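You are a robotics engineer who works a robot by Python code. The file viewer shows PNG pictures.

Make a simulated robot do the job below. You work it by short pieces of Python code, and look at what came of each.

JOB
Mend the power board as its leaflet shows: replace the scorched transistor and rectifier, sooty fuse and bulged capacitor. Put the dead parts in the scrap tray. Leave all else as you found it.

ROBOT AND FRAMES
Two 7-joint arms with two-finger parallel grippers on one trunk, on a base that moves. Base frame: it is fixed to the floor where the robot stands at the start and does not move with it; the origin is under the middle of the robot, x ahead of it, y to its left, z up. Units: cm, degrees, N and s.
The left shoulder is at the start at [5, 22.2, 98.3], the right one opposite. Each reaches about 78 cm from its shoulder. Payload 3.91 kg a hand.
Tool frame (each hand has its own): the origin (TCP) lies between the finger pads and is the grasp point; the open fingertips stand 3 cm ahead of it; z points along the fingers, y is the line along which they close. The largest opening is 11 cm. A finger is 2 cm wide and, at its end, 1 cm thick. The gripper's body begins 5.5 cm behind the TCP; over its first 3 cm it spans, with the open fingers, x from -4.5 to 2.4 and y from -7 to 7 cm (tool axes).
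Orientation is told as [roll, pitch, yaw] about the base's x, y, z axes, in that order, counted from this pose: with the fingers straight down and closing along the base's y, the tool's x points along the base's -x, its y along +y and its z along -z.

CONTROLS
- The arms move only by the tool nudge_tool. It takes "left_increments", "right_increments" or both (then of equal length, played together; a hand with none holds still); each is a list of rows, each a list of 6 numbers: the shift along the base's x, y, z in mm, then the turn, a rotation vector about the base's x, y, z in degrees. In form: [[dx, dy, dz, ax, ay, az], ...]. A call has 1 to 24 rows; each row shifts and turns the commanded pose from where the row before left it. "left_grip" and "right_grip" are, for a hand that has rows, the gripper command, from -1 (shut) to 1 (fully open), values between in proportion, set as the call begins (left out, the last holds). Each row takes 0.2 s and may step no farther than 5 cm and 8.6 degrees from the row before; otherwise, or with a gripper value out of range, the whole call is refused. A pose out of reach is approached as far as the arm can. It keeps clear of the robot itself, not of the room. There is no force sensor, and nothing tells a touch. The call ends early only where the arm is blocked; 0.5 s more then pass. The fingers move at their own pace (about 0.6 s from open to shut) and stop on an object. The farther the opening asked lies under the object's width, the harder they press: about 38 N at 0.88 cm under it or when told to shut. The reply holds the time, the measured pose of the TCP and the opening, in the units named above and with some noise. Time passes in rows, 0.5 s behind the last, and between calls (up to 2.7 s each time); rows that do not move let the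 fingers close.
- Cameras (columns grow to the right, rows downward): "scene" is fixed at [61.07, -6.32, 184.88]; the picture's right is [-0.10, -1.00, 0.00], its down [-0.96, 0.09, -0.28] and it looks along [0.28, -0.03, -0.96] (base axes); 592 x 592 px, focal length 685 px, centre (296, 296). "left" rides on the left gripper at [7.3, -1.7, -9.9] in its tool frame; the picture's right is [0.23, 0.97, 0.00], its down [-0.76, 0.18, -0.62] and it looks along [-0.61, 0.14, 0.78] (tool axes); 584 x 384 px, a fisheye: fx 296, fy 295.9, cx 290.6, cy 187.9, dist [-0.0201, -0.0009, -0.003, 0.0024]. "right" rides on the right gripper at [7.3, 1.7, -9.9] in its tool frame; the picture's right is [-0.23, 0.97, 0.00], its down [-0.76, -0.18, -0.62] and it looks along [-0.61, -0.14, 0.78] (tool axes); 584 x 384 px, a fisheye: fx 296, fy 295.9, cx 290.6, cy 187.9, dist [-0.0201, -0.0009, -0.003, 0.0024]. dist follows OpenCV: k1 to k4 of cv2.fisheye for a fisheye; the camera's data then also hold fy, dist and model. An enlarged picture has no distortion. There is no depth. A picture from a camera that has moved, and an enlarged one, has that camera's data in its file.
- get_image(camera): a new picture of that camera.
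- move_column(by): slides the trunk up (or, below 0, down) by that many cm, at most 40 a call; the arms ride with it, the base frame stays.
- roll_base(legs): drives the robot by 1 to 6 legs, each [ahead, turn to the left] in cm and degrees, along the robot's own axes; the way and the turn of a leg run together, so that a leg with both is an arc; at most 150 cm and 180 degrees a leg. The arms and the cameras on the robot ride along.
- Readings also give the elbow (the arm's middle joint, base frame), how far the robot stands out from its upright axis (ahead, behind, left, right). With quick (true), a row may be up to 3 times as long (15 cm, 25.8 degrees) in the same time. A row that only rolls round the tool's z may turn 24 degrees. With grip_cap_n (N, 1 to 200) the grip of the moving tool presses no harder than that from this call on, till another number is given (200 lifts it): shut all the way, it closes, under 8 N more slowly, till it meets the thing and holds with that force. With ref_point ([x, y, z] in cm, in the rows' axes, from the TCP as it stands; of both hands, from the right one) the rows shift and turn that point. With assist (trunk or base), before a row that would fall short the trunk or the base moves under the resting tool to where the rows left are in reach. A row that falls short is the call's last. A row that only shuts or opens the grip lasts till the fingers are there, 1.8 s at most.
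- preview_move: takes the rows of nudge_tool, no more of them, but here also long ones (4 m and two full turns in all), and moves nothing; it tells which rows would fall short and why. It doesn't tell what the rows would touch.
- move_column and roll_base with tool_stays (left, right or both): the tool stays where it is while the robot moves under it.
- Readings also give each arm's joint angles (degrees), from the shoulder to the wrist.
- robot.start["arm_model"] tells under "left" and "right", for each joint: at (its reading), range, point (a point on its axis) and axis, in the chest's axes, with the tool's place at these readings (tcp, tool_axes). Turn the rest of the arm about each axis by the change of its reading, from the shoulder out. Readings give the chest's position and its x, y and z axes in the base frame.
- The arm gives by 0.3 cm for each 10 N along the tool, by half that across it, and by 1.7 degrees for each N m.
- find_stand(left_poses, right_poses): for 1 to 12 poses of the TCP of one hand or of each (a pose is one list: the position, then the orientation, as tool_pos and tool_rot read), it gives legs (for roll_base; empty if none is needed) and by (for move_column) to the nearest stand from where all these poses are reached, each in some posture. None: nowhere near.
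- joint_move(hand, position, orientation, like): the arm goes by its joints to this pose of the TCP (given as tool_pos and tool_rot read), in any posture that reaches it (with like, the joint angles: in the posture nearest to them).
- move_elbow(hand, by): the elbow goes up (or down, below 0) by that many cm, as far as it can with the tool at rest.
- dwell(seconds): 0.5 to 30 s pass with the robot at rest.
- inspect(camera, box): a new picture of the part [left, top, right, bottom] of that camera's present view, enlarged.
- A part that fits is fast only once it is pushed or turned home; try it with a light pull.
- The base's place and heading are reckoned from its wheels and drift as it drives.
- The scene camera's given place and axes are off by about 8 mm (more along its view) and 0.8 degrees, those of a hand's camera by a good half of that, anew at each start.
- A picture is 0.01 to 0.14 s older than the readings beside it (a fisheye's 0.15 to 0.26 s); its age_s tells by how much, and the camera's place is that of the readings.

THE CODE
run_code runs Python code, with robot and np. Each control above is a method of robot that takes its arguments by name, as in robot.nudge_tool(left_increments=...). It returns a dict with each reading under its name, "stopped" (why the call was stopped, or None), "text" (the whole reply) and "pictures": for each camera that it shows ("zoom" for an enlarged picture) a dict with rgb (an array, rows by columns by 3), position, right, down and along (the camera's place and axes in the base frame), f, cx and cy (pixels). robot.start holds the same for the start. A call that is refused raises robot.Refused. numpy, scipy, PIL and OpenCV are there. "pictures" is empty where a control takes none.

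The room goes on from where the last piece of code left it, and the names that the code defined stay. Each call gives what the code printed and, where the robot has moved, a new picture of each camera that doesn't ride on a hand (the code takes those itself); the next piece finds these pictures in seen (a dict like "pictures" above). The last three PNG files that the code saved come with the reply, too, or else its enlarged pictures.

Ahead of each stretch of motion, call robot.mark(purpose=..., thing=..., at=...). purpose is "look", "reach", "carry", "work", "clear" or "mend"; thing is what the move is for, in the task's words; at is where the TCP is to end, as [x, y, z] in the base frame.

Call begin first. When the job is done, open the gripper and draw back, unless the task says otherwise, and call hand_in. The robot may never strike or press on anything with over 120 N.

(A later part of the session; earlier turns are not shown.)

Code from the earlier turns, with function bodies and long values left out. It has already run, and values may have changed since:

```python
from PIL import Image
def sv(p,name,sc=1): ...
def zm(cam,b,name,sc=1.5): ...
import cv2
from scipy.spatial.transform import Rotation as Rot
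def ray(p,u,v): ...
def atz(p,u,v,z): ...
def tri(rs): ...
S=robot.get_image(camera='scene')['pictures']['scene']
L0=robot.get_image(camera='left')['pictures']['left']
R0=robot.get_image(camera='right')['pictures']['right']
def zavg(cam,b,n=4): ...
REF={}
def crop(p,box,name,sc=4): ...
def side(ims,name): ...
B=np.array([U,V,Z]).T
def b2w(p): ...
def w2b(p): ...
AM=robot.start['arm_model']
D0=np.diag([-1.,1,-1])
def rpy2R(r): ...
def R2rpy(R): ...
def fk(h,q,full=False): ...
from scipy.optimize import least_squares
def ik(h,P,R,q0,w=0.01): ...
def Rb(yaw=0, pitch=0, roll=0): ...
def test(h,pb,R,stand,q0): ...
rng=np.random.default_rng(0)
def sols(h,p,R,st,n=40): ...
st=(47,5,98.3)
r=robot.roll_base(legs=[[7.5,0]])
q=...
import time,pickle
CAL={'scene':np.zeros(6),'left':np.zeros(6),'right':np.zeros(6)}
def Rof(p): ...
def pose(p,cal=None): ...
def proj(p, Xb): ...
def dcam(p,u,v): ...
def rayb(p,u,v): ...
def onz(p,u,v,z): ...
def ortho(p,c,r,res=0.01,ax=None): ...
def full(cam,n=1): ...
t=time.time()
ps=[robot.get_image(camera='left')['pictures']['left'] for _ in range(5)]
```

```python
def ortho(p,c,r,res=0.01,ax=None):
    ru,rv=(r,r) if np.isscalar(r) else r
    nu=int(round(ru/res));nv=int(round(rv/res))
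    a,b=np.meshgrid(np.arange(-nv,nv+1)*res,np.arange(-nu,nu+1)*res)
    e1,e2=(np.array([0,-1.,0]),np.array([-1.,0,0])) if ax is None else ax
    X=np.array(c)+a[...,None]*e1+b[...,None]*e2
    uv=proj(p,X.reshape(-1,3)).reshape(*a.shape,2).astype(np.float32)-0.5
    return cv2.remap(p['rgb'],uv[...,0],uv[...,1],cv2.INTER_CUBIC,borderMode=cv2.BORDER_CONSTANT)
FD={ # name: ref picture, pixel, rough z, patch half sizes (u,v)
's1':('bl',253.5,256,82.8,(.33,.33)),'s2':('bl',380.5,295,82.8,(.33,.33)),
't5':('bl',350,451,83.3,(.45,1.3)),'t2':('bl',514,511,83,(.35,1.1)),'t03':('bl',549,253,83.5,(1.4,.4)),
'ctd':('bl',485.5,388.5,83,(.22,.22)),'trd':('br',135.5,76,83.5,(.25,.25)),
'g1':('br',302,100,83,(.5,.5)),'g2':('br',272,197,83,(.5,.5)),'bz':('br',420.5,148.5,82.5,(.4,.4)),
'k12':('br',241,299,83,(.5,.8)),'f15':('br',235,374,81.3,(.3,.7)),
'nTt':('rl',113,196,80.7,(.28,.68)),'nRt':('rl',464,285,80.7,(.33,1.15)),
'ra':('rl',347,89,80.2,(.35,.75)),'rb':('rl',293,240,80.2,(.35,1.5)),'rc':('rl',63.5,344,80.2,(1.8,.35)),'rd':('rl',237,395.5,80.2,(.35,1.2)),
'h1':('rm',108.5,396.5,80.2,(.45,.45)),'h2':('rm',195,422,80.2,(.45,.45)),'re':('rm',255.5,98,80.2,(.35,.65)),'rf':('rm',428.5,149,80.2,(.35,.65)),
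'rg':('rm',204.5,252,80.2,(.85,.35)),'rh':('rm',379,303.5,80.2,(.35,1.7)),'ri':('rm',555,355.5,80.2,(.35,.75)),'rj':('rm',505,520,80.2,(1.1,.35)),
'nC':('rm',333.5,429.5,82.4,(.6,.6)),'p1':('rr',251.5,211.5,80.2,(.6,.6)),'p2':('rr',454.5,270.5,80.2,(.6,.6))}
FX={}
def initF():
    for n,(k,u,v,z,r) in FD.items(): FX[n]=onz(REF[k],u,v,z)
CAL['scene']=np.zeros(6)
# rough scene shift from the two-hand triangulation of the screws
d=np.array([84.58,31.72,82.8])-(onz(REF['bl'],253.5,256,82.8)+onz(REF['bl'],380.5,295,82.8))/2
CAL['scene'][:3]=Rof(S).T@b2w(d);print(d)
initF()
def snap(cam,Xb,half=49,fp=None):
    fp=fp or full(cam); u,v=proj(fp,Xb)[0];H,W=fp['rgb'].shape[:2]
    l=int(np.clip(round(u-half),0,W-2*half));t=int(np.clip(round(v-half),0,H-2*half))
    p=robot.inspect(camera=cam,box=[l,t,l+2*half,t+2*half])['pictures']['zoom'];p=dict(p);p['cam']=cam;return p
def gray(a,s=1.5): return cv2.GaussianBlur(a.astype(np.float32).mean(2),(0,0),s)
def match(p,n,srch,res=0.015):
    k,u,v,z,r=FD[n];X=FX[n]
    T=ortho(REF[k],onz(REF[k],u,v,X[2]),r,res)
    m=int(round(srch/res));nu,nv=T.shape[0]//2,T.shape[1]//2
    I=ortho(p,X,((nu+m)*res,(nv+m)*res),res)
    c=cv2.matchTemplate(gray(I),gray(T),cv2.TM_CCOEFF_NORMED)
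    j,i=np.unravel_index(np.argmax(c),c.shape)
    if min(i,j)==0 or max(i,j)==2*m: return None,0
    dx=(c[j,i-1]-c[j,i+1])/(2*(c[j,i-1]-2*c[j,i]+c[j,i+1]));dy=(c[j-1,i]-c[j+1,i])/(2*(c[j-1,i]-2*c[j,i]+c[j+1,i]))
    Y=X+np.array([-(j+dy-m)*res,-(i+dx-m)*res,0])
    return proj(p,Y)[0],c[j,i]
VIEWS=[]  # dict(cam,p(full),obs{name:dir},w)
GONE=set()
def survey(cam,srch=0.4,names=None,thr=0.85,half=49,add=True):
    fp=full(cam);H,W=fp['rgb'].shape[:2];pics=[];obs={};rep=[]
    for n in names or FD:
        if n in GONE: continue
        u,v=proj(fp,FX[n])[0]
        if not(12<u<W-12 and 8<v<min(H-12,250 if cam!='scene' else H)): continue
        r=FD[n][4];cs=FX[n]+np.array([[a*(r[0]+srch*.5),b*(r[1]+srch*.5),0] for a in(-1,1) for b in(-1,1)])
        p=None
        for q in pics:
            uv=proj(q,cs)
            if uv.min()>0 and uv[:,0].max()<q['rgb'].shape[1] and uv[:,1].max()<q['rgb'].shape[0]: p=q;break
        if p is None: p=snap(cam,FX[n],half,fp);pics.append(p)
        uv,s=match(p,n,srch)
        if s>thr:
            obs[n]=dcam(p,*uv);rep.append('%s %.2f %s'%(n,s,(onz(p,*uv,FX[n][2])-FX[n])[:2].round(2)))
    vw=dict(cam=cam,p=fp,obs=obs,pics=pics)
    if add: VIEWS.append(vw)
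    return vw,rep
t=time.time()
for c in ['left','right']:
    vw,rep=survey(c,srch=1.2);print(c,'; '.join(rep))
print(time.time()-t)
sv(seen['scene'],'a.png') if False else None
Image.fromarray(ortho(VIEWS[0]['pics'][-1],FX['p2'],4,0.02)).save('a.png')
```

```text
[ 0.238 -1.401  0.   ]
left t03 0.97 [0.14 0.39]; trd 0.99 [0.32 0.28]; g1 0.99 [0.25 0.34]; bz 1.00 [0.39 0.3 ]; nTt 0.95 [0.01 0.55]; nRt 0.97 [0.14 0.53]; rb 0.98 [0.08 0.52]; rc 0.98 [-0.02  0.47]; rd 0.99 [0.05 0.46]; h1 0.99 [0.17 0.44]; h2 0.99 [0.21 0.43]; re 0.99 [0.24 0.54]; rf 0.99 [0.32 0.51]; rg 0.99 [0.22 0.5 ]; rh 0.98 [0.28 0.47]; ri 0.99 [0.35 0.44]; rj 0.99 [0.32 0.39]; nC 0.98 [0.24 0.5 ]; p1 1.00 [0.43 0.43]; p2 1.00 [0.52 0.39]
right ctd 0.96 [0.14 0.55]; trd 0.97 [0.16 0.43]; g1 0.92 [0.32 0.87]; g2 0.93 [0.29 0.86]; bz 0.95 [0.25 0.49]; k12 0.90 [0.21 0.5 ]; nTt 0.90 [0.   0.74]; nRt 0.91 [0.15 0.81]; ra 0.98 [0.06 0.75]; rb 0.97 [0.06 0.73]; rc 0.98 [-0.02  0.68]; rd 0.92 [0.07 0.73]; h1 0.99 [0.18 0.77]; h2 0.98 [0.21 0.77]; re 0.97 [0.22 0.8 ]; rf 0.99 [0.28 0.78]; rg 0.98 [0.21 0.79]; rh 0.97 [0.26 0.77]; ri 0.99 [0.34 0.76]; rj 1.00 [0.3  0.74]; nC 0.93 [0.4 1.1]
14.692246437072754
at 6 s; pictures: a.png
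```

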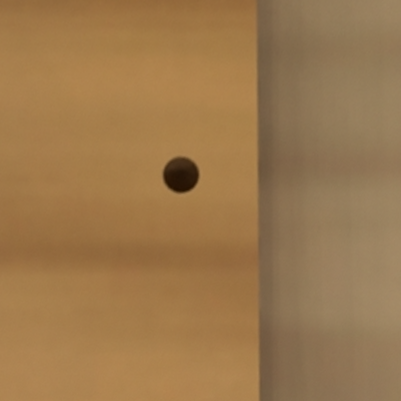

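```python
from scipy.sparse import lil_matrix
RACK=['ra','rb','rc','rd','h1','h2','re','rf','rg','rh','ri','rj','p1','p2']
SOBS={n:dcam(REF[k],u,v) for n,(k,u,v,z,r) in FD.items()}
def BA(verbose=True,sp=0.015,sr=0.03):
    names=list(FX);cams=['scene','left','right'];nf=len(names);nv=len(VIEWS);ix={n:i for i,n in enumerate(names)}
    x0=np.r_[np.concatenate([CAL[c] for c in cams]),np.concatenate([FX[n] for n in names]),np.zeros(6*nv)]
    pre=[(cams.index(v['cam']),np.array(v['p']['position']),Rof(v['p']),np.array([ix[n] for n in v['obs']],int),np.array(list(v['obs'].values())).reshape(-1,3),v.get('w',1)) for v in VIEWS]
    sn=[n for n in names if n in SOBS];si=np.array([ix[n] for n in sn]);sd=np.array([SOBS[n] for n in sn]);RS=Rof(S);z0=np.array([FD[n][3] for n in names]);ri=[ix[n] for n in RACK]
    def one(o,R,c,F,d):
        o=o+R@c[:3];R=R@Rot.from_rotvec(np.radians(c[3:])).as_matrix();e=(F@B.T-o)@R;L=np.linalg.norm(e,axis=1,keepdims=True)
        return (e-d*L),L
    def f(x,rep=False):
        C=x[:18].reshape(3,6);F=x[18:18+3*nf].reshape(-1,3);N=x[18+3*nf:].reshape(-1,6);out=[];rr=[]
        e,L=one(S['position'],RS,C[0],F[si],sd);out.append((e/0.006).ravel())
        for k,(ci,o,R,idx,d,w) in enumerate(pre):
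            if len(idx)==0: rr.append(0);continue
            e,L=one(o,R,C[ci]+N[k],F[idx],d);r=(e/(0.005+L*0.0002));out.append((r/np.sqrt(np.sqrt(1+(r**2).sum(1,keepdims=True)/4))).ravel());rr.append(np.sqrt((e**2).sum(1).mean()))
        out+= [C[0]/[1.5,1.5,1.5,1.2,1.2,1.2],(C[1:]/.3).ravel(),(N/[sp,sp,sp,sr,sr,sr]/np.array([p[5] for p in pre])[:,None]).ravel(),(F[:,2]-z0)/2,(F[ri,2]-F[ri,2].mean())/0.015]
        return rr if rep else np.concatenate(out)
    s=least_squares(f,x0,method='lm' if len(x0)<260 else 'trf',max_nfev=4000 if len(x0)<260 else 12)
    x=s.x
    for i,c in enumerate(cams): CAL[c]=x[6*i:6*i+6].copy()
    for n in names: FX[n]=x[18+3*ix[n]:21+3*ix[n]].copy()
    N=x[18+3*nf:].reshape(-1,6)
    for v,n in zip(VIEWS,N): v['N']=n
    if verbose:
        sg=np.sqrt(np.diag(np.linalg.inv(s.jac.T@s.jac)))
        for i,c in enumerate(cams): print(c,CAL[c],'+-',sg[6*i:6*i+6].round(2))
        print('rms',np.array(f(x,True)).round(3),'maxN',np.abs(N).max(0),'rack z',round(FX['h1'][2],3),'+-',sg[18+3*ix['h1']:21+3*ix['h1']])
BA()
for n in FX: print(n,FX[n],end='; ')
# ---- motion helper
CMD={}
LAST={}
def note(r):
    LAST.update({k:v for k,v in r.items() if k not in('pictures','text')})
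def meas(h): return w2b(LAST[h+'_tool_pos']),rpy2R(LAST[h+'_tool_rot'])
def ypr(R): return Rot.from_matrix(B.T@R@D0).as_euler('xyz',degrees=True)[::-1]
note(r)
for h in ['left','right']: CMD[h]=meas(h)
from scipy.interpolate import CubicSpline,PchipInterpolator
from scipy.spatial.transform import Slerp
def mkrows(h,wps,v=4.0,w=7.5,n=None,ease=True,start=None):
    P0,R0=start or CMD[h];Ps=[np.array(P0,float)];Rs=[R0]
    for p,R in wps: Ps.append(np.array(p,float) if p is not None else Ps[-1]);Rs.append(R if R is not None else Rs[-1])
    Ps=np.array(Ps);Rr=Rot.from_matrix(np.array(Rs))
    seg=np.maximum(np.maximum(np.linalg.norm(np.diff(Ps,axis=0),axis=1)/v,np.degrees((Rr[1:]*Rr[:-1].inv()).magnitude())/w),1e-6)
    T=np.r_[0,np.cumsum(seg)];fp=PchipInterpolator(T,Ps);fr=Slerp(T,Rr)
    N=n or max(1,int(np.ceil(T[-1]+(1.0 if ease and T[-1]>1.5 else 0))))
    while True:
        wt=np.ones(N)
        if ease and N>=3: wt[0]=wt[-1]=0.5
        s=np.clip(np.r_[0,np.cumsum(wt)]/wt.sum()*T[-1],0,T[-1]);P=fp(s);R=fr(s)
        rows=np.c_[np.diff(P,axis=0)@B.T*10,np.degrees((R[1:]*R[:-1].inv()).as_rotvec())]
        if np.linalg.norm(rows[:,:3],axis=1).max()<49.5 and np.linalg.norm(rows[:,3:],axis=1).max()<max(8.5,w*1.02 if w>9 else 0): break
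        N+=1
    return rows
def adv(h,rows):
    P,R=CMD[h]
    for x in rows: P=P+w2b(x[:3])/10;R=Rot.from_rotvec(np.radians(x[3:])).as_matrix()@R
    CMD[h]=(P,R)
def show(h):
    P,R=meas(h);print(h,'t',LAST['t'],'pos',P.round(2),'err',(P-CMD[h][0]).round(2),'ypr',ypr(R).round(1),'rerr',w2b(np.degrees(Rot.from_matrix(R@CMD[h][1].T).as_rotvec())).round(1),'w',LAST[h+'_gripper_width'],'q',np.array(LAST[h+'_joint angles']).round(0),'el',w2b(LAST[h+'_elbow']).round(0))
def play(left=None,right=None,lg=None,rg=None,quiet=False,**kw):
    n=max(len(x) for x in (left,right) if x is not None);R={}
    for h,x in (('left',left),('right',right)):
        if x is not None: R[h]=np.r_[np.array(x,float).reshape(-1,6),np.zeros((n-len(x),6))]
    for i in range(0,n,24):
        a={h+'_increments':R[h][i:i+24].tolist() for h in R}
        if i==0:
            if lg is not None:a['left_grip']=lg
            if rg is not None:a['right_grip']=rg
        r=robot.nudge_tool(**a,**kw);note(r)
        for h in R: adv(h,R[h][i:i+24])
        if r['stopped']:
            print('STOPPED',r['stopped']);print(r['text']);break
    if not quiet:
        for h in R: show(h)
    return r
def G(w): return float(np.clip(w/11*2-1,-1,1))
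def mark(p,t,at): robot.mark(purpose=p,thing=t,at=[float(x) for x in b2w(at).round(1)])
print()
for n,a,b in [('tip',(130,307),(135,206)),('collar',(177,383),(173,284))]:
    print(n,tri([rayb(R1,a[0]/1.7,a[1]/1.7),rayb(R2,b[0]/1.7,b[1]/1.7)]),onz(R2,b[0]/1.7,b[1]/1.7,80))
print(onz(R2,212/1.7,355/1.7,80))
for sg in (1,-1):
    rows=mkrows('right',[((86,-32,103),Rb(sg*90)),((92.5,-49.5,93),Rb(sg*180))])
    print(len(rows));print(robot.preview_move(right_increments=mkrows('right',[((86,-32,103),Rb(sg*90)),((92.5,-49.5,93),Rb(sg*180))],n=24).tolist())['text'])
```

```text
scene [ 0.167 -0.701 -0.099 -0.325  0.434 -0.552] +- [0.36 0.33 0.66 0.18 0.18 0.2 ]
left [ 0.212  0.092 -0.023  0.2   -0.092  0.123] +- [0.23 0.23 0.2  0.19 0.16 0.18]
right [-0.223 -0.135  0.198 -0.075  0.297  0.122] +- [0.24 0.21 0.21 0.12 0.15 0.17]
rms [0.003 0.006] maxN [0.001 0.    0.    0.002 0.003 0.001] rack z 80.512 +- [0.309 0.326 0.338]
s1 [84.661 33.917 82.8  ]; s2 [84.678 30.482 82.8  ]; t5 [80.446 29.859 83.3  ]; t2 [80.306 25.462 83.   ]; t03 [86.763 26.617 83.939]; ctd [83.103 27.132 83.035]; trd [86.982 23.516 83.34 ]; g1 [87.654 19.282 83.443]; g2 [84.983 19.271 83.452]; bz [87.638 16.027 82.42 ]; k12 [82.329 19.253 82.959]; f15 [80.785 18.846 81.3  ]; nTt [100.845  44.012  81.038]; nRt [101.303  34.066  81.057]; ra [106.092  39.065  80.509]; rb [101.343  39.021  80.509]; rc [96.52  43.958 80.507]; rd [96.557 38.985 80.509]; h1 [96.598 30.277 80.512]; h2 [96.62  27.839 80.513]; re [106.166  29.119  80.513]; rf [106.183  24.148  80.508]; rg [101.386  29.08   80.514]; rh [101.416  24.122  80.508]; ri [101.443  19.153  80.509]; rj [96.52  19.113 80.509]; nC [96.626 24.08  83.082]; p1 [103.592  14.699  80.51 ]; p2 [103.643   9.021  80.51 ]; 
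tip (array([ 79.106, -47.58 ,  80.153]), [0.06274266308145461, 0.06274266308144844]) [ 79.11  -47.806  80.   ]
collar (array([ 88.913, -47.45 ,  80.999]), [0.06454052745279816, 0.06454052745282149]) [ 89.352 -48.543  80.   ]
[100.155 -49.507  80.   ]
25
right hand would fall short: row 7, 8, 9, 10, 11, 12, 13, 14, 15, 16, 17, 18, 19, 20, 21, 22, 23, 24 (row 7: joint 6, 7 at its end (1 is at the shoulder); short by 0.7 cm and 2.0 degrees; another posture of the arm reaches the last pose; with assist the robot looks for a place from which the rows are in reach)
26
every row is in reach
at 6 s; pictures: scene
```

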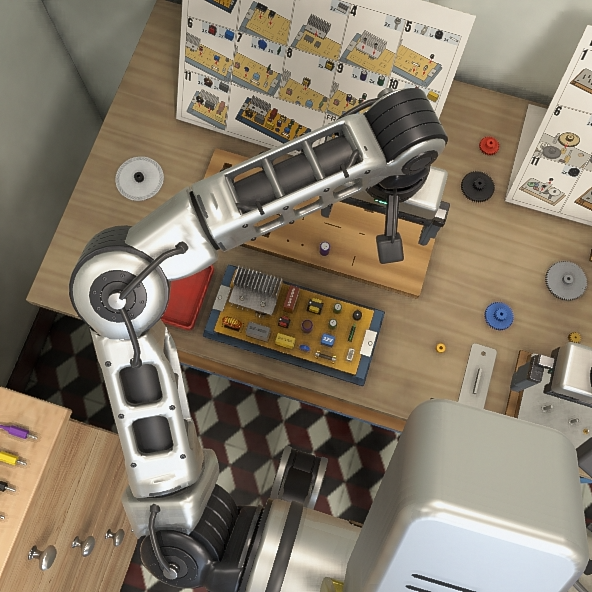

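```python
mark('reach','screwdriver',(92,-48.6,92))
rows=mkrows('right',[((86,-32,103),Rb(-90)),((92,-48.6,92),Rb(-179.9))],w=8.3,n=24)
print(len(rows))
r=play(right=rows,rg=G(6.0))
R3=full('right');sv(R3,'a.png',1.7)
R3z=snap('right',(89,-48.6,80),110,R3);sv(R3z,'b.png',1.5)
```

```text
24
right t 11.2 pos [ 91.9  -48.54  92.  ] err [-0.1   0.06  0.  ] ypr [-179.8   -0.5   -0.2] rerr [0.2 0.5 0.1] w 6.02 q [ 120.   70. -123.   68.  -79.   89.   -4.] el [ 64. -45. 111.]
at 11 s; pictures: scene, a.png, b.png
```

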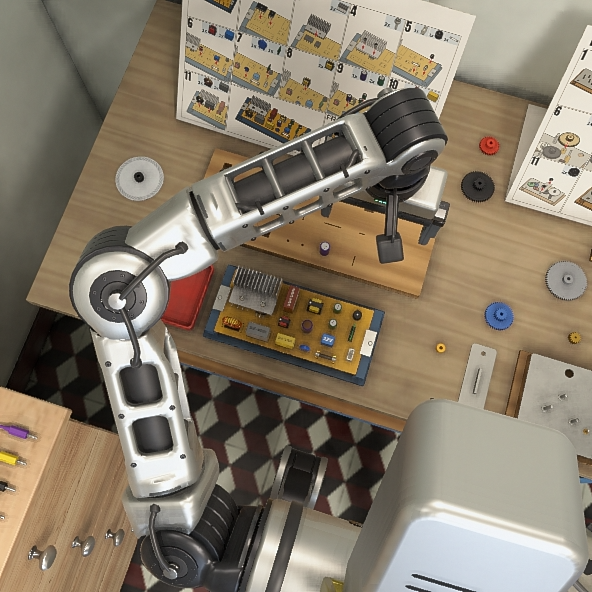

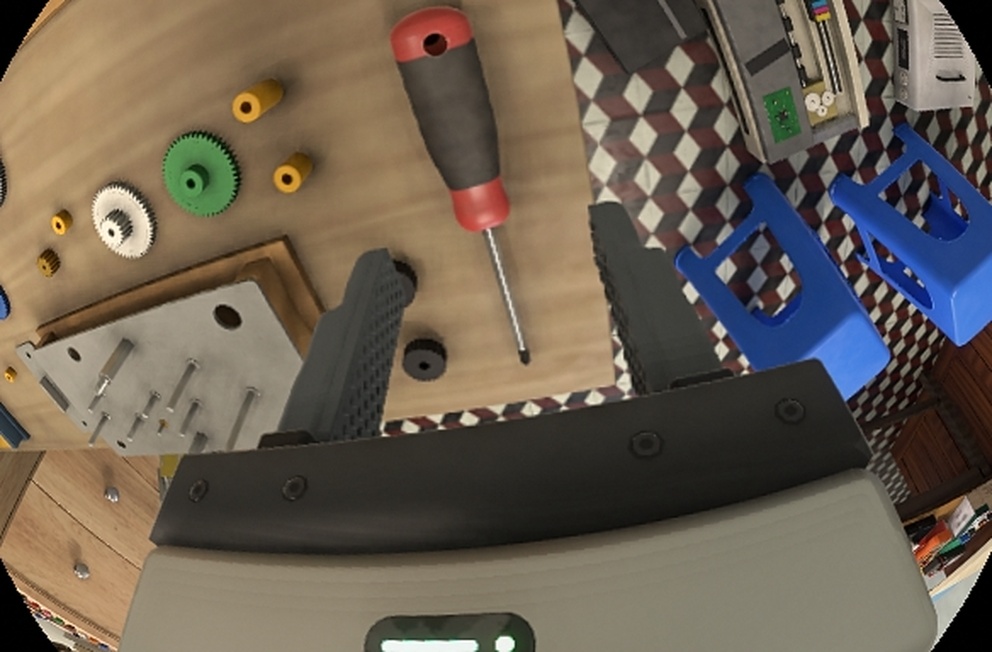

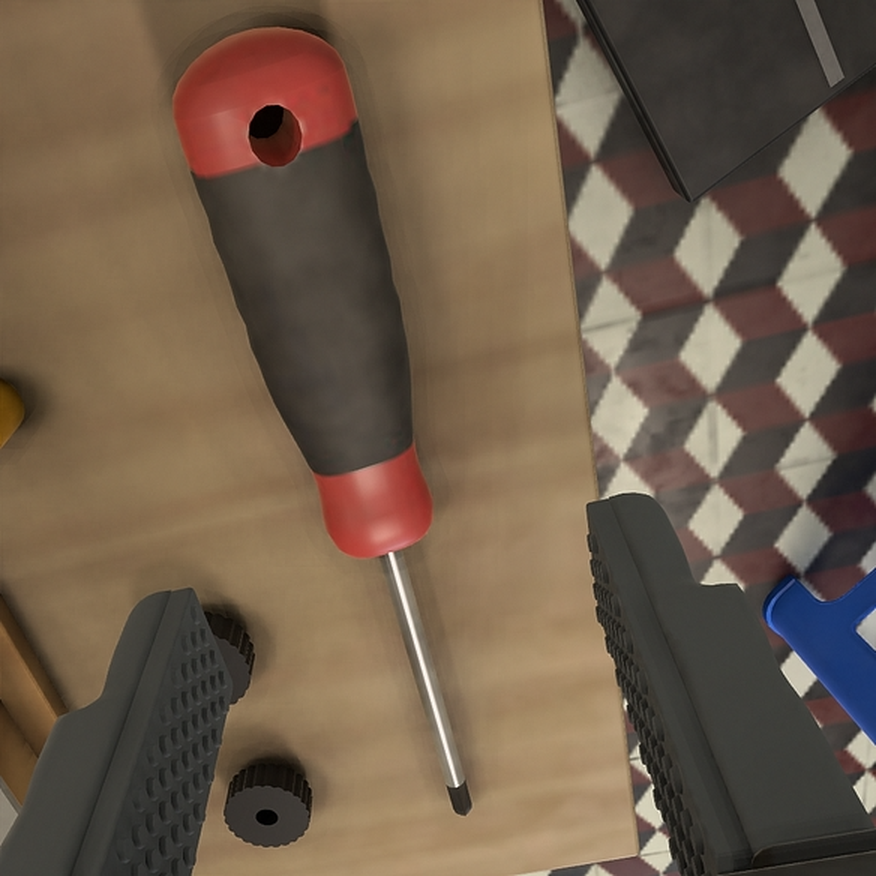

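```python
k=1.5
for n,a,b in [('tip',(135,206),(463,814)),('nut',(173.5,208),(266,817)),('corner',(96.5,190),(636,854))]:
    print(n,tri([rayb(R2,a[0]/1.7,a[1]/1.7),rayb(R3z,b[0]/k,b[1]/k)]))
print(tri([rayb(R2,245/1.7,308/1.7),rayb(R3,245/1.7,106/1.7)]))
for z in (80,80.6):
  print(z,[onz(R3z,u/k,v/k,z).round(2) for u,v in [(463,814),(393,560),(262,27),(173,105),(357,92),(235,305),(405,305),(315,472),(414,445),(326,528),(432,505)]])
o=ortho(R3z,(90,-49,80.5),(13,6),0.03)
Image.fromarray(o).save('a.png')
Image.fromarray(ortho(R2,(90,-49,80.5),(13,6),0.03)).save('b.png')
```

```text
tip (array([ 78.921, -47.468,  80.525]), [0.16417895017510814, 0.1641789501751174])
nut (array([ 80.724, -41.855,  81.212]), [0.08899294362558734, 0.08899294362559397])
corner (array([ 75.314, -52.57 ,  79.968]), [0.18005454312840383, 0.18005454312838814])
(array([ 95.882, -39.383,  80.95 ]), [1.7380923074547916, 1.7380923074548074])
80 [array([ 78.23, -47.49,  80.  ]), array([ 87.55, -47.41,  80.  ]), array([ 98.82, -47.58,  80.  ]), array([ 98.05, -45.55,  80.  ]), array([ 97.46, -49.03,  80.  ]), array([ 94.34, -45.51,  80.  ]), array([ 93.52, -49.07,  80.  ]), array([ 90.29, -46.13,  80.  ]), array([ 90.42, -48.59,  80.  ]), array([ 88.81, -45.98,  80.  ]), array([ 88.82, -48.69,  80.  ])]
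80.6 [array([ 78.82, -47.57,  80.6 ]), array([ 87.88, -47.48,  80.6 ]), array([ 98.83, -47.66,  80.6 ]), array([ 98.09, -45.68,  80.6 ]), array([ 97.52, -49.06,  80.6 ]), array([ 94.48, -45.64,  80.6 ]), array([ 93.68, -49.1 ,  80.6 ]), array([ 90.54, -46.24,  80.6 ]), array([ 90.66, -48.63,  80.6 ]), array([ 89.1, -46.1,  80.6]), array([ 89.11, -48.73,  80.6 ])]
at 11 s; pictures: a.png, b.png
```

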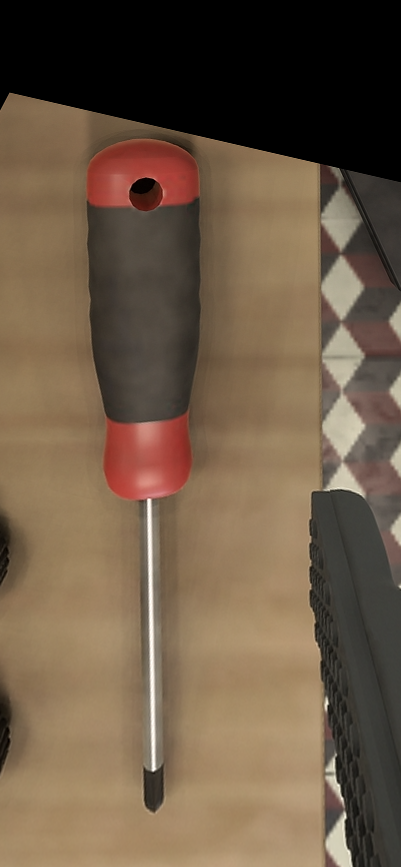

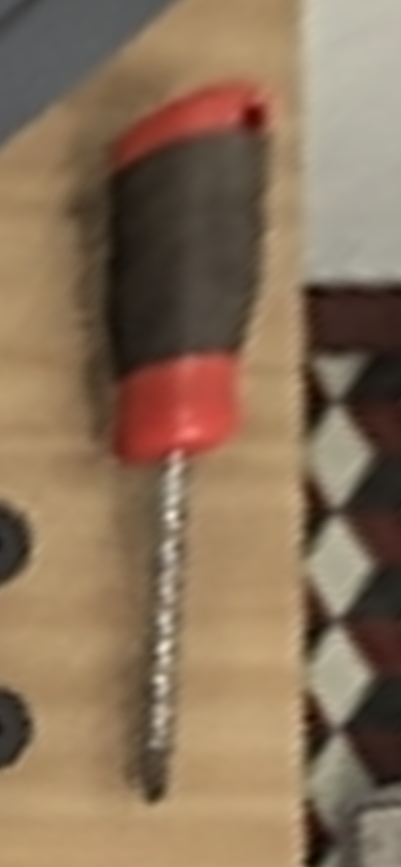

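```python
mark('reach','screwdriver',(89.85,-47.42,83.4))
r=play(right=mkrows('right',[((89.75,-47.42,86),Rb(180.4,4.5))],v=2.5),rg=G(5.0))
R4=full('right');sv(R4,'a.png',1.7)
R4z=snap('right',(87,-47.4,81),110,R4);sv(R4z,'b.png',1.5)
```

```text
right t 12.3 pos [ 89.56 -47.3   85.81] err [-0.19  0.12 -0.19] ypr [-179.8    4.1   -0.1] rerr [ 0.1  0.4 -0.2] w 5.02 q [ 116.   79. -124.   82.  -84.   78.    1.] el [ 60. -47. 108.]
at 12 s; pictures: scene, a.png, b.png
```

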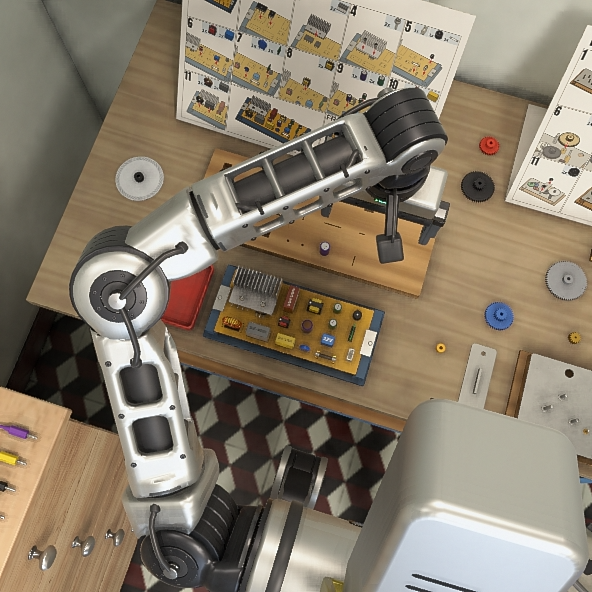

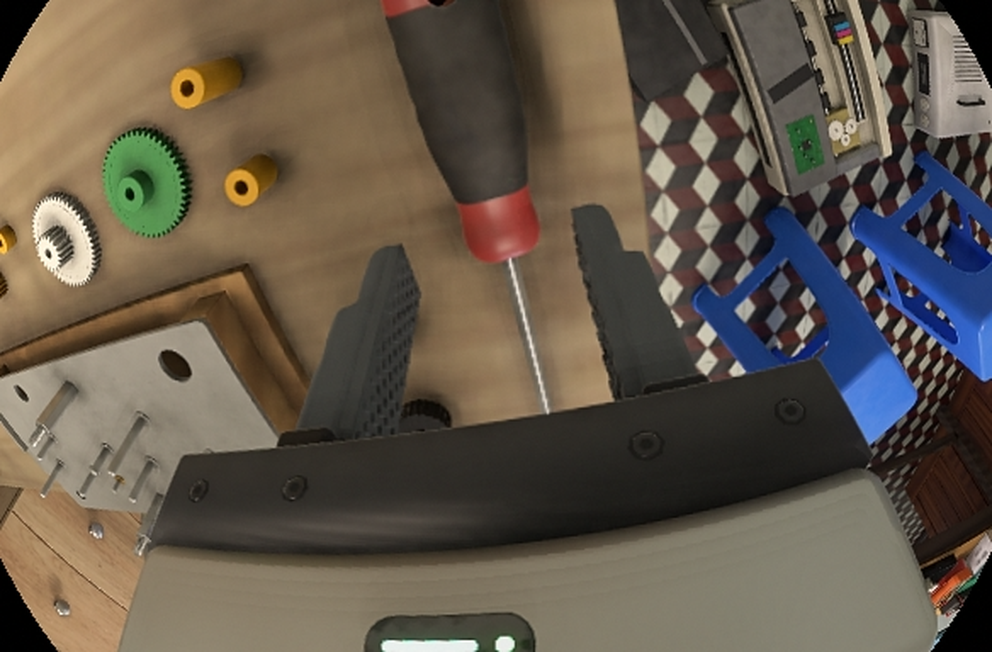

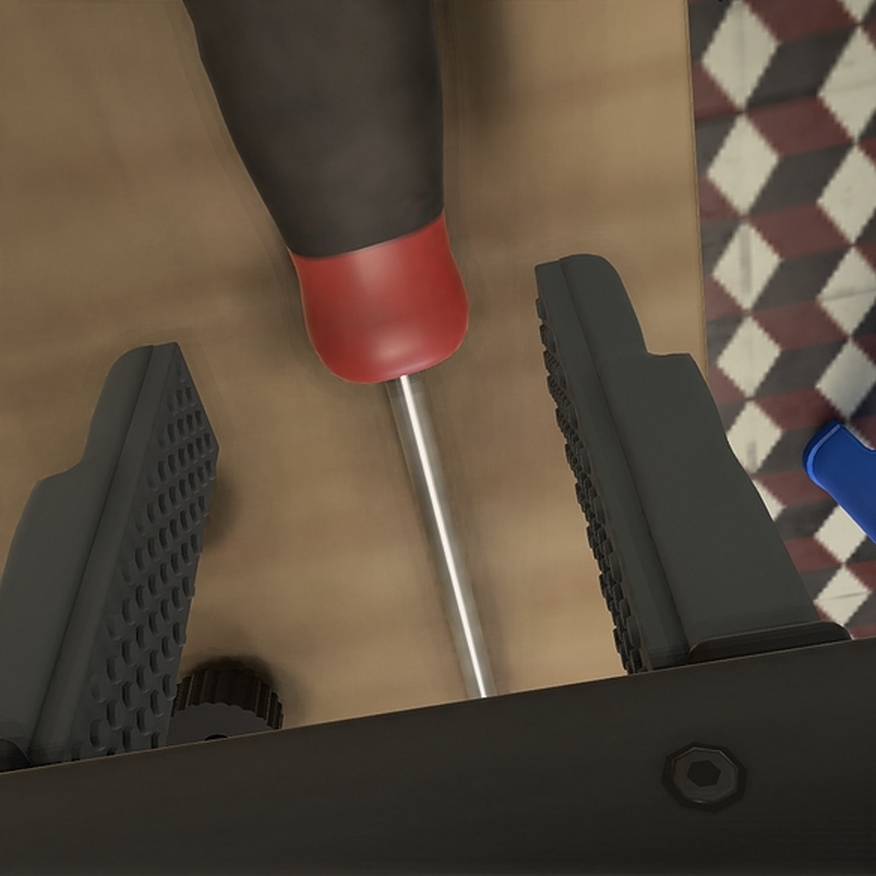

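```python
for n,a,b in [('neckL',(315,472),(288,248)),('neckR',(414,445),(444,210)),('nut',(266,817),(217,742))]:
    print(n,tri([rayb(R3z,a[0]/k,a[1]/k),rayb(R4z,b[0]/k,b[1]/k)]))
for n,a,b in [('sp1',(245,106),(187,88)),('sp2',(287,177),(241,186)),('gear',(191,183),(130,193))]:
    print(n,tri([rayb(R3,a[0]/1.7,a[1]/1.7),rayb(R4,b[0]/1.7,b[1]/1.7)]))
def rayt(p,u,v,h,PR=None):
    P,R=PR or meas(h);o,d=rayb(p,u,v);M=R.T@B;return M@(o-P),M@d
for uv in [(177,342),(219,448),(536,264),(120,353),(600,255)]:
    o,d=rayt(R4z,uv[0]/k,uv[1]/k,'right');print(uv,o+d*(3-o[2])/d[2])
# bench height from wood grain
a=gray(ortho(R3z,(91,-44.3,80),(2.2,1.2),0.02))
for z in np.arange(78.8,80.9,0.2):
    a=gray(ortho(R3z,(91,-44.6,z),(2.0,0.9),0.02),3);b=gray(ortho(R4z,(91,-44.6,z),(2.0,0.9),0.02),3);a-=gray(np.dstack([a]*3),25);b-=gray(np.dstack([b]*3),25)
    print(round(z,1),round(np.corrcoef(a.ravel(),b.ravel())[0,1],3),end='; ')
```

```text
neckL (array([ 92.254, -46.895,  84.655]), [0.10621781132886648, 0.10621781132884064])
neckR (array([ 91.156, -48.624,  81.589]), [0.11306964259506519, 0.1130696425950442])
nut (array([ 77.808, -40.529,  78.063]), [0.10819490148613595, 0.10819490148614688])
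sp1 (array([ 97.462, -38.854,  81.627]), [0.009975433150458696, 0.00997543315046019])
sp2 (array([ 93.535, -39.261,  81.292]), [0.01648283553821952, 0.01648283553822743])
gear (array([ 94.895, -33.555,  80.634]), [0.05640526042149735, 0.05640526042152421])
(177, 342) [ 0.899 -2.685  3.   ]
(219, 448) [-0.965 -2.688  3.   ]
(536, 264) [0.928 2.332 3.   ]
(120, 353) [ 0.915 -3.521  3.   ]
(600, 255) [0.863 3.169 3.   ]
78.8 0.913; 79.0 0.894; 79.2 0.859; 79.4 0.741; 79.6 0.73; 79.8 0.742; 80.0 0.725; 80.2 0.658; 80.4 0.589; 80.6 0.556; 80.8 0.545;
at 12 s; pictures: none, as the robot has not moved
```

```python
p=snap('right',(95.5,-39,80.5),55,R4)
ims=[]
for z in (78.8,79.3,79.8):
    o=ortho(p,(95.5,-39,z),(3.2,1.6),0.008).copy()
    top=ortho(p,(95.5,-39,81.3),(3.2,1.6),0.008)
    for c in [(97.462,-38.854),(93.535,-39.261)]:
        cv2.circle(o,(int(200-(c[1]+39)/.008),int(400-(c[0]-95.5)/.008)),int(0.6/.008),(0,255,255),1)
    ims.append(Image.fromarray(o))
o=top.copy();c=(93.535,-39.261);cv2.circle(o,(int(200-(c[1]+39)/.008),int(400-(c[0]-95.5)/.008)),int(0.6/.008),(0,255,255),1)
side(ims+[Image.fromarray(o)],'a.png')
```

```text
at 12 s; pictures: a.png
```

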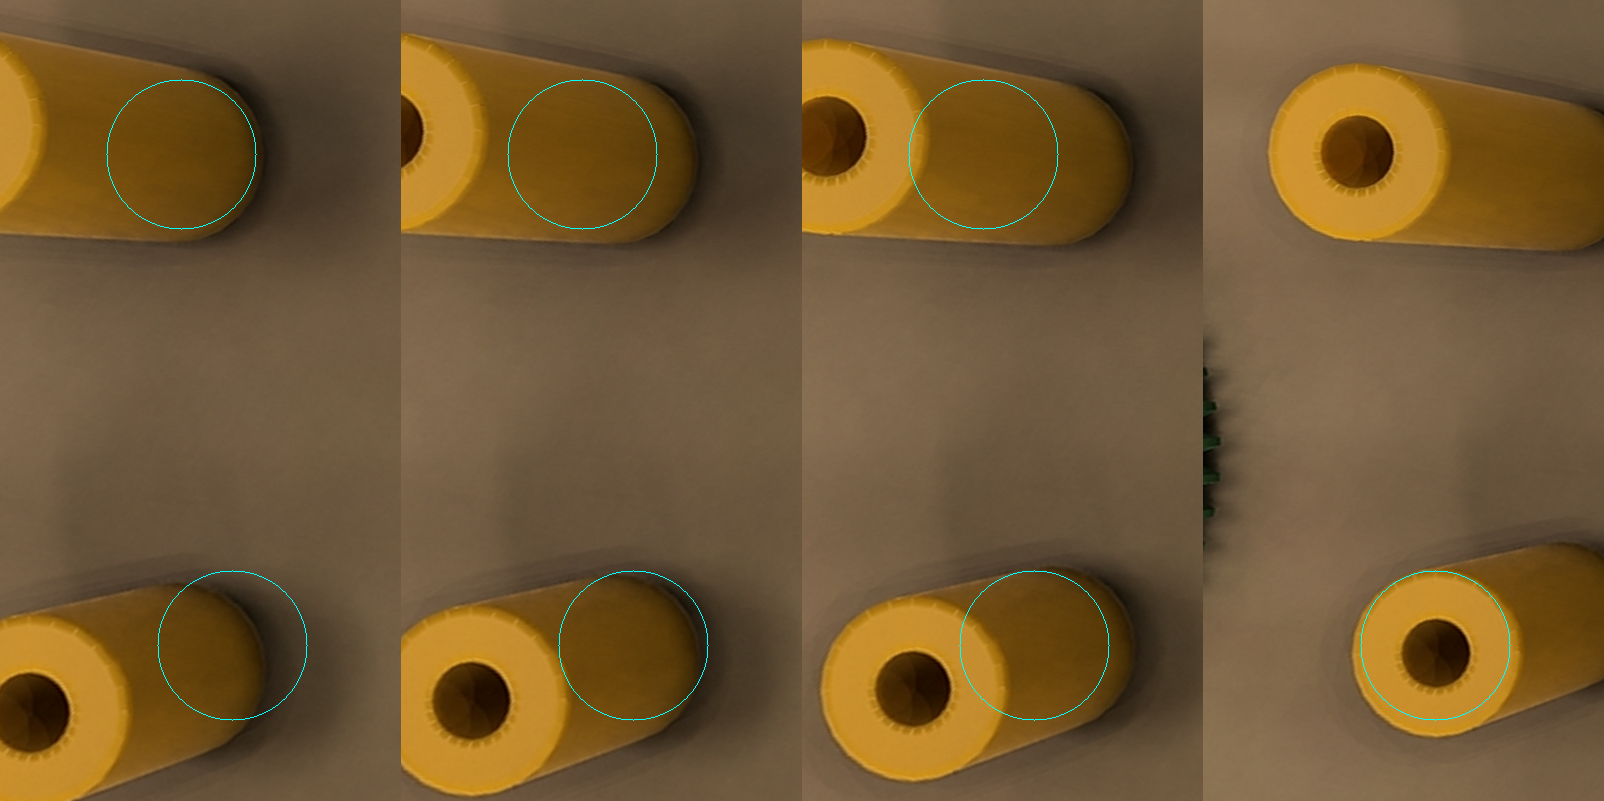

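```python
REF['R3']=R3
v2=VIEWS[1]
new={'sp1':(245,106,81.6,.55),'sp2':(287,177,81.3,.55),'gg':(191,183,80.6,.55),'nut1':(424,366,80.6,.8),'bh':(227,316,82,1.0)}
v3=dict(cam='right',p=R3,obs={},pics=[]);v4=dict(cam='right',p=R4,obs={},pics=[])
for n,(u,v,z,rr) in new.items():
    FD[n]=('R3',u/1.7,v/1.7,z,(rr,rr));FX[n]=onz(R3,u/1.7,v/1.7,z);v3['obs'][n]=dcam(R3,u/1.7,v/1.7)
    for vw,pp in ((v2,R2),(v4,R4)):
        if vw is v4 and n=='nut1': continue
        uv,s=match(pp,n,1.5,0.02);print(n,s,uv if uv is None else uv*1.7)
        if s>0.75: vw['obs'][n]=dcam(pp,*uv)
VIEWS+=[v3,v4]
FING={'left':[],'right':[]}   # (camera-in-tool R, t, ray, point in tool)
def addfing(h,p,uv,pt,sig):
    P,R=meas(h);M=R.T
    FING[h].append((M@Rof(p),M@(np.array(p['position'])-b2w(P)),dcam(p,*uv),np.array(pt,float),np.array(sig,float)))
addfing('right',R4z,(177/k,342/k),(0.93,-2.51,3),(.06,.02,.06));addfing('right',R4z,(219/k,448/k),(-0.93,-2.51,3),(.06,.02,.06));addfing('right',R4z,(536/k,264/k),(0.93,2.51,3),(.06,.02,.06))
def BA(verbose=True,sp=0.03,sr=0.06):
    names=list(FX);cams=['scene','left','right'];nf=len(names);nv=len(VIEWS);ix={n:i for i,n in enumerate(names)}
    x0=np.r_[np.concatenate([CAL[c] for c in cams]),np.concatenate([FX[n] for n in names]),np.concatenate([v.get('N',np.zeros(6)) for v in VIEWS])]
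    pre=[(cams.index(v['cam']),np.array(v['p']['position']),Rof(v['p']),np.array([ix[n] for n in v['obs']],int),np.array(list(v['obs'].values())).reshape(-1,3),v.get('w',1)) for v in VIEWS]
    sn=[n for n in names if n in SOBS];si=np.array([ix[n] for n in sn]);sd=np.array([SOBS[n] for n in sn]);RS=Rof(S);z0=np.array([FD[n][3] for n in names]);ri=[ix[n] for n in RACK]
    def one(o,R,c,F,d):
        o=o+R@c[:3];R=R@cv2.Rodrigues(np.radians(c[3:]))[0];e=(F@B.T-o)@R;L=np.linalg.norm(e,axis=1,keepdims=True)
        return (e-d*L),L
    def f(x,rep=False):
        C=x[:18].reshape(3,6);F=x[18:18+3*nf].reshape(-1,3);N=x[18+3*nf:].reshape(-1,6);out=[];rr=[]
        e,L=one(S['position'],RS,C[0],F[si],sd);out.append((e/0.006).ravel())
        for k,(ci,o,R,idx,d,w) in enumerate(pre):
            if len(idx)==0: rr.append(0);continue
            e,L=one(o,R,C[ci]+N[k],F[idx],d);r=(e/(0.005+L*0.0002));out.append((r/np.sqrt(np.sqrt(1+(r**2).sum(1,keepdims=True)/4))).ravel());rr.append(np.sqrt((e**2).sum(1).mean()))
        for h in FING:
            c=C[cams.index(h)]
            for R,t,d,pt,sg in FING[h]:
                o=t+R@c[:3];dd=R@cv2.Rodrigues(np.radians(c[3:]))[0]@d;W=1/sg
                s=np.dot((pt-o)*W,dd*W)/np.dot(dd*W,dd*W);out.append((o+s*dd-pt)*W)
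        out+= [C[0]/[1.5,1.5,1.5,1.2,1.2,1.2],(C[1:]/.3).ravel(),(N/[sp,sp,sp,sr,sr,sr]/np.array([p[5] for p in pre])[:,None]).ravel(),(F[:,2]-z0)/2,(F[ri,2]-F[ri,2].mean())/0.015]
        return rr if rep else np.concatenate(out)
    x=x0.copy()
    for it in range(6):
        r0=f(x);J=np.array([(f(x+1e-5*np.eye(1,len(x),i)[0])-r0)/1e-5 for i in range(len(x))]).T
        H=J.T@J;dx=-np.linalg.solve(H,J.T@r0);a=1
        while a>0.01 and (f(x+a*dx)**2).sum()>(r0**2).sum(): a/=2
        x=x+a*dx
        if np.abs(dx).max()<2e-3: break
    for i,c in enumerate(cams): CAL[c]=x[6*i:6*i+6].copy()
    for n in names: FX[n]=x[18+3*ix[n]:21+3*ix[n]].copy()
    N=x[18+3*nf:].reshape(-1,6)
    for v,n in zip(VIEWS,N): v['N']=n
    if verbose:
        sg=np.sqrt(np.diag(np.linalg.inv(H)))
        for i,c in enumerate(cams): print(c,CAL[c],'+-',sg[6*i:6*i+6].round(2))
        print('rms',np.array(f(x,True)).round(3),'rmsN',np.sqrt((N**2).mean(0)),'rack',FX['h1'],'+-',sg[18+3*ix['h1']:21+3*ix['h1']])
BA()
for n in new: print(n,FX[n])
for n,a,b in [('tip',(135,206),(463,814)),('corner',(96.5,190),(636,854))]:
    print(n,tri([rayb(R2,a[0]/1.7,a[1]/1.7),rayb(R3z,b[0]/k,b[1]/k)]))
ims=[]
for z in (80,80.5,81,81.5):
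    ims.append(Image.fromarray((ortho(R3z,(88,-47.5,z),(11,2.5),0.025)*.5+ortho(R2,(88,-47.5,z),(11,2.5),0.025)*.5).astype(np.uint8)))
side(ims,'a.png')
```

```text
sp1 0.47931045 [269.221 341.085]
sp1 0.9901042 [185.853  86.282]
sp2 0.91599935 [244.194 309.496]
sp2 0.985745 [240.98  184.808]
gg 0.7861141 [309.397 298.216]
gg 0.9875518 [129.929 193.334]
nut1 0.9539479 [172.786 210.921]
bh 0.959589 [264.629 256.825]
bh 0.9890444 [174.295 364.246]
scene [ 0.136 -1.116  0.123 -0.591  0.402 -0.338] +- [0.33 0.3  0.52 0.17 0.17 0.13]
left [ 0.301  0.099 -0.001  0.414 -0.157  0.305] +- [0.16 0.17 0.12 0.18 0.13 0.14]
right [-0.016 -0.132  0.107  0.171  0.116  0.228] +- [0.03 0.05 0.07 0.12 0.1  0.13]
rms [0.003 0.229 0.097 0.027] rmsN [0.004 0.012 0.017 0.032 0.019 0.014] rack [96.436 30.287 80.588] +- [0.241 0.291 0.297]
sp1 [ 97.627 -39.153  81.876]
sp2 [ 93.684 -39.474  81.373]
gg [ 94.952 -32.669  79.606]
nut1 [ 80.045 -41.682  80.3  ]
bh [ 87.861 -32.945  82.473]
tip (array([ 78.695, -47.598,  80.214]), [0.11286275703105889, 0.11286275703107995])
corner (array([ 75.033, -52.761,  79.642]), [0.13201725803234748, 0.13201725803234352])
at 12 s; pictures: a.png
```

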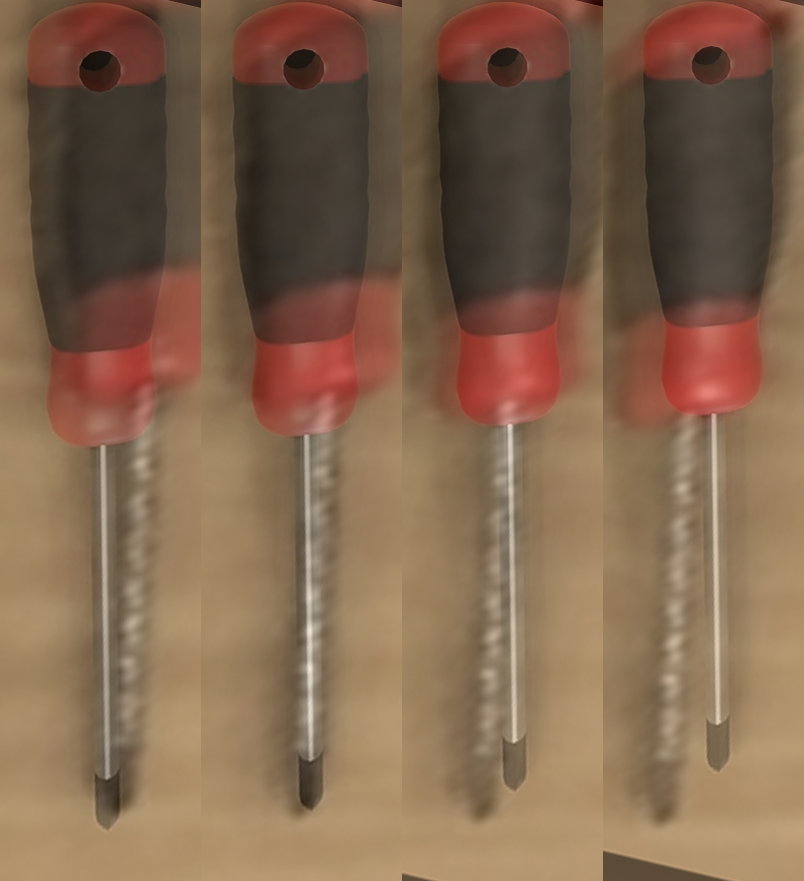

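```python
del v2['obs']['gg']
BA()
a,b=onz(R4z,288/k,248/k,81.05),onz(R4z,444/k,210/k,81.05);c,d=onz(R4z,309/k,337/k,81),onz(R4z,468/k,305/k,81)
print(a,b,c,d,onz(R3z,463/k,814/k,80.2))
vc=(a[1]+b[1]+c[1]+d[1])/4;uc=(a[0]+b[0]+c[0]+d[0])/4;print(uc,vc)
err=meas('right')[0]-CMD['right'][0]
tg=np.array([uc-0.05,vc,83.1])
r=play(right=mkrows('right',[(tg-err*[.7,.7,.5],Rb(180.5,4.5))],v=1.5))
R5=full('right');sv(snap('right',(88,-47.5,81),90,R5),'a.png',1.5)
```

```text
scene [ 0.082 -0.989  0.077 -0.466  0.449 -0.275] +- [0.33 0.3  0.52 0.17 0.17 0.13]
left [ 0.289  0.126 -0.003  0.306 -0.218  0.349] +- [0.16 0.17 0.12 0.18 0.13 0.13]
right [-0.019 -0.163  0.109  0.059  0.109  0.303] +- [0.03 0.05 0.07 0.12 0.1  0.13]
rms [0.003 0.202 0.066 0.024] rmsN [0.007 0.012 0.026 0.033 0.019 0.022] rack [96.567 30.279 80.603] +- [0.241 0.291 0.297]
[ 91.047 -46.326  81.05 ] [ 91.098 -48.719  81.05 ] [ 89.538 -46.245  81.   ] [ 89.519 -48.799  81.   ] [ 78.519 -47.641  80.2  ]
90.30072409321413 -47.522178967489545
right t 13.3 pos [ 90.28 -47.64  83.15] err [-0.1  -0.03 -0.04] ypr [-179.8    4.    -0.2] rerr [ 0.2  0.5 -0.3] w 5.02 q [ 111.   77. -125.   79.  -82.   73.   -0.] el [ 61. -46. 108.]
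at 13 s; pictures: scene, a.png
```

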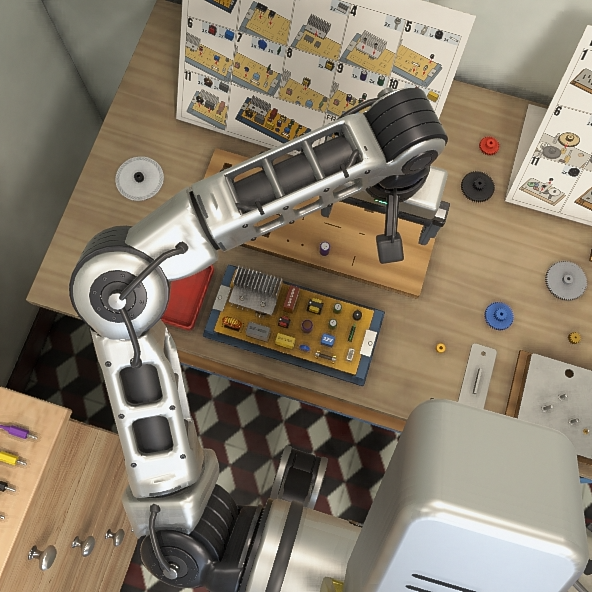

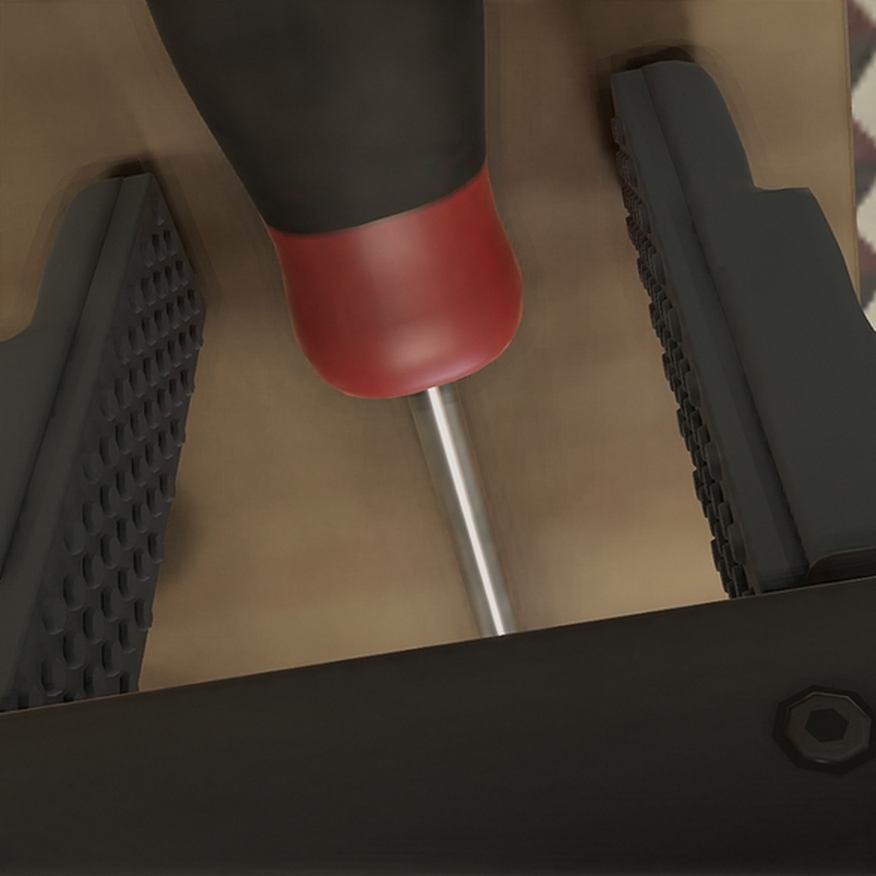

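```python
for n in new:
    FX.pop(n);FD.pop(n);v2['obs'].pop(n,None)
VIEWS[:]=VIEWS[:2]
r=play(right=np.zeros((1,6)),rg=-1)
PICK=(CMD['right'][0].copy(),CMD['right'][1].copy());PICKm=meas('right')
R6=full('right');a=snap('right',(88,-47.5,81),90,R6)
mark('carry','screwdriver',(84,4,99))
r=play(right=mkrows('right',[(CMD['right'][0]+[-1,1,8],None)],v=3))
R7=full('right');b=robot.inspect(camera='right',box=[200,0,400,260])['pictures']['zoom']
side([Image.fromarray(a['rgb']),Image.fromarray(b['rgb'])],'a.png')
BA()
```

```text
right t 14.3 pos [ 90.24 -47.67  83.16] err [-0.14 -0.06 -0.03] ypr [-179.8    4.5   -0.4] rerr [ 0.4  0.  -0.3] w 2.6 q [ 112.   77. -125.   79.  -82.   73.   -0.] el [ 61. -46. 108.]
right t 15.5 pos [ 89.42 -46.67  91.06] err [ 0.04 -0.06 -0.13] ypr [-179.8    4.5   -0.3] rerr [ 0.3  0.  -0.3] w 2.6 q [ 120.   80. -118.   83.  -85.   88.    3.] el [ 59. -46. 109.]
scene [ 0.084 -0.726  0.04  -0.334  0.421 -0.528] +- [0.33 0.31 0.52 0.18 0.18 0.19]
left [ 0.328  0.084 -0.028  0.2   -0.09   0.144] +- [0.17 0.17 0.13 0.19 0.16 0.17]
right [-0.054 -0.181  0.163 -0.067  0.283  0.14 ] +- [0.04 0.05 0.07 0.13 0.15 0.16]
rms [0.003 0.006] rmsN [0.003 0.001 0.002 0.006 0.007 0.005] rack [96.534 30.365 80.599] +- [0.248 0.301 0.297]
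at 15 s; pictures: scene, a.png
```

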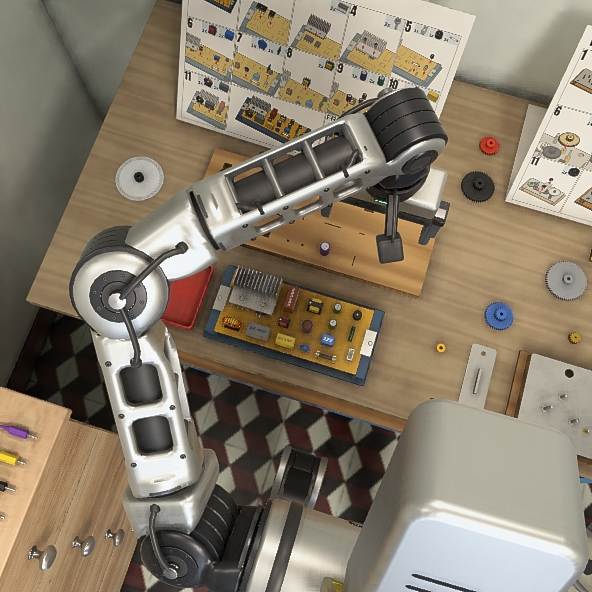

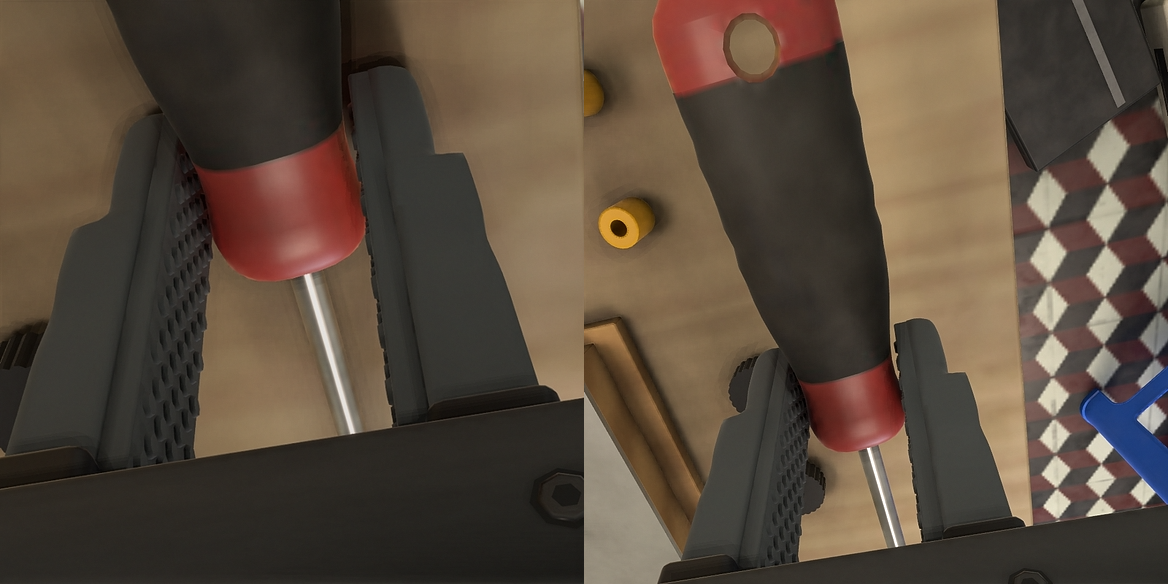

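```python
def Rh(a):
    a=np.radians(a);return B@np.array([[0,0,1],[np.sin(a),-np.cos(a),0],[np.cos(a),np.sin(a),0]]).T
dz=np.array([np.cos(np.radians(110)),np.sin(np.radians(110)),0])
AX=np.array([84,3,0.])
HR=AX-2.1*dz+[0,0,98]
sl=Slerp([0,1],Rot.from_matrix([CMD['right'][1],Rh(110)]))
rr=mkrows('right',[((88,-36,101),sl(0.25).as_matrix()),((86,-15,103),sl(0.7).as_matrix()),(HR,Rh(110))],v=3.5,w=7,n=22)
lr=mkrows('left',[(AX+9*dz+[0,0,104.5],Rb(-70))],n=22)
print(len(rr),len(lr))
pv=robot.preview_move(left_increments=lr.tolist(),right_increments=rr.tolist())['text'];print(pv)
if 'every row' in pv:
    mark('carry','screwdriver',HR)
    r=play(left=lr,right=rr,lg=G(6))
    L3=full('left');R8=full('right');sv(L3,'a.png',1.7);sv(R8,'b.png',1.7)
```

```text
22 22
every row is in reach
left t 20.9 pos [ 80.75  11.36 104.4 ] err [-0.17 -0.09 -0.1 ] ypr [-70.    0.2  -0. ] rerr [ 0.2  0.1 -0. ] w 6.08 q [126.  28. -96. 109. 124. -91.  10.] el [ 74.  39. 122.]
right t 20.9 pos [84.61  1.09 98.1 ] err [-0.11  0.06  0.1 ] ypr [-157.6   89.9  -87.5] rerr [-0.   0.1 -0.1] w 2.6 q [  86.   50. -100.  103.    3.   56. -105.] el [ 73. -38. 104.]
at 21 s; pictures: scene, a.png, b.png
```

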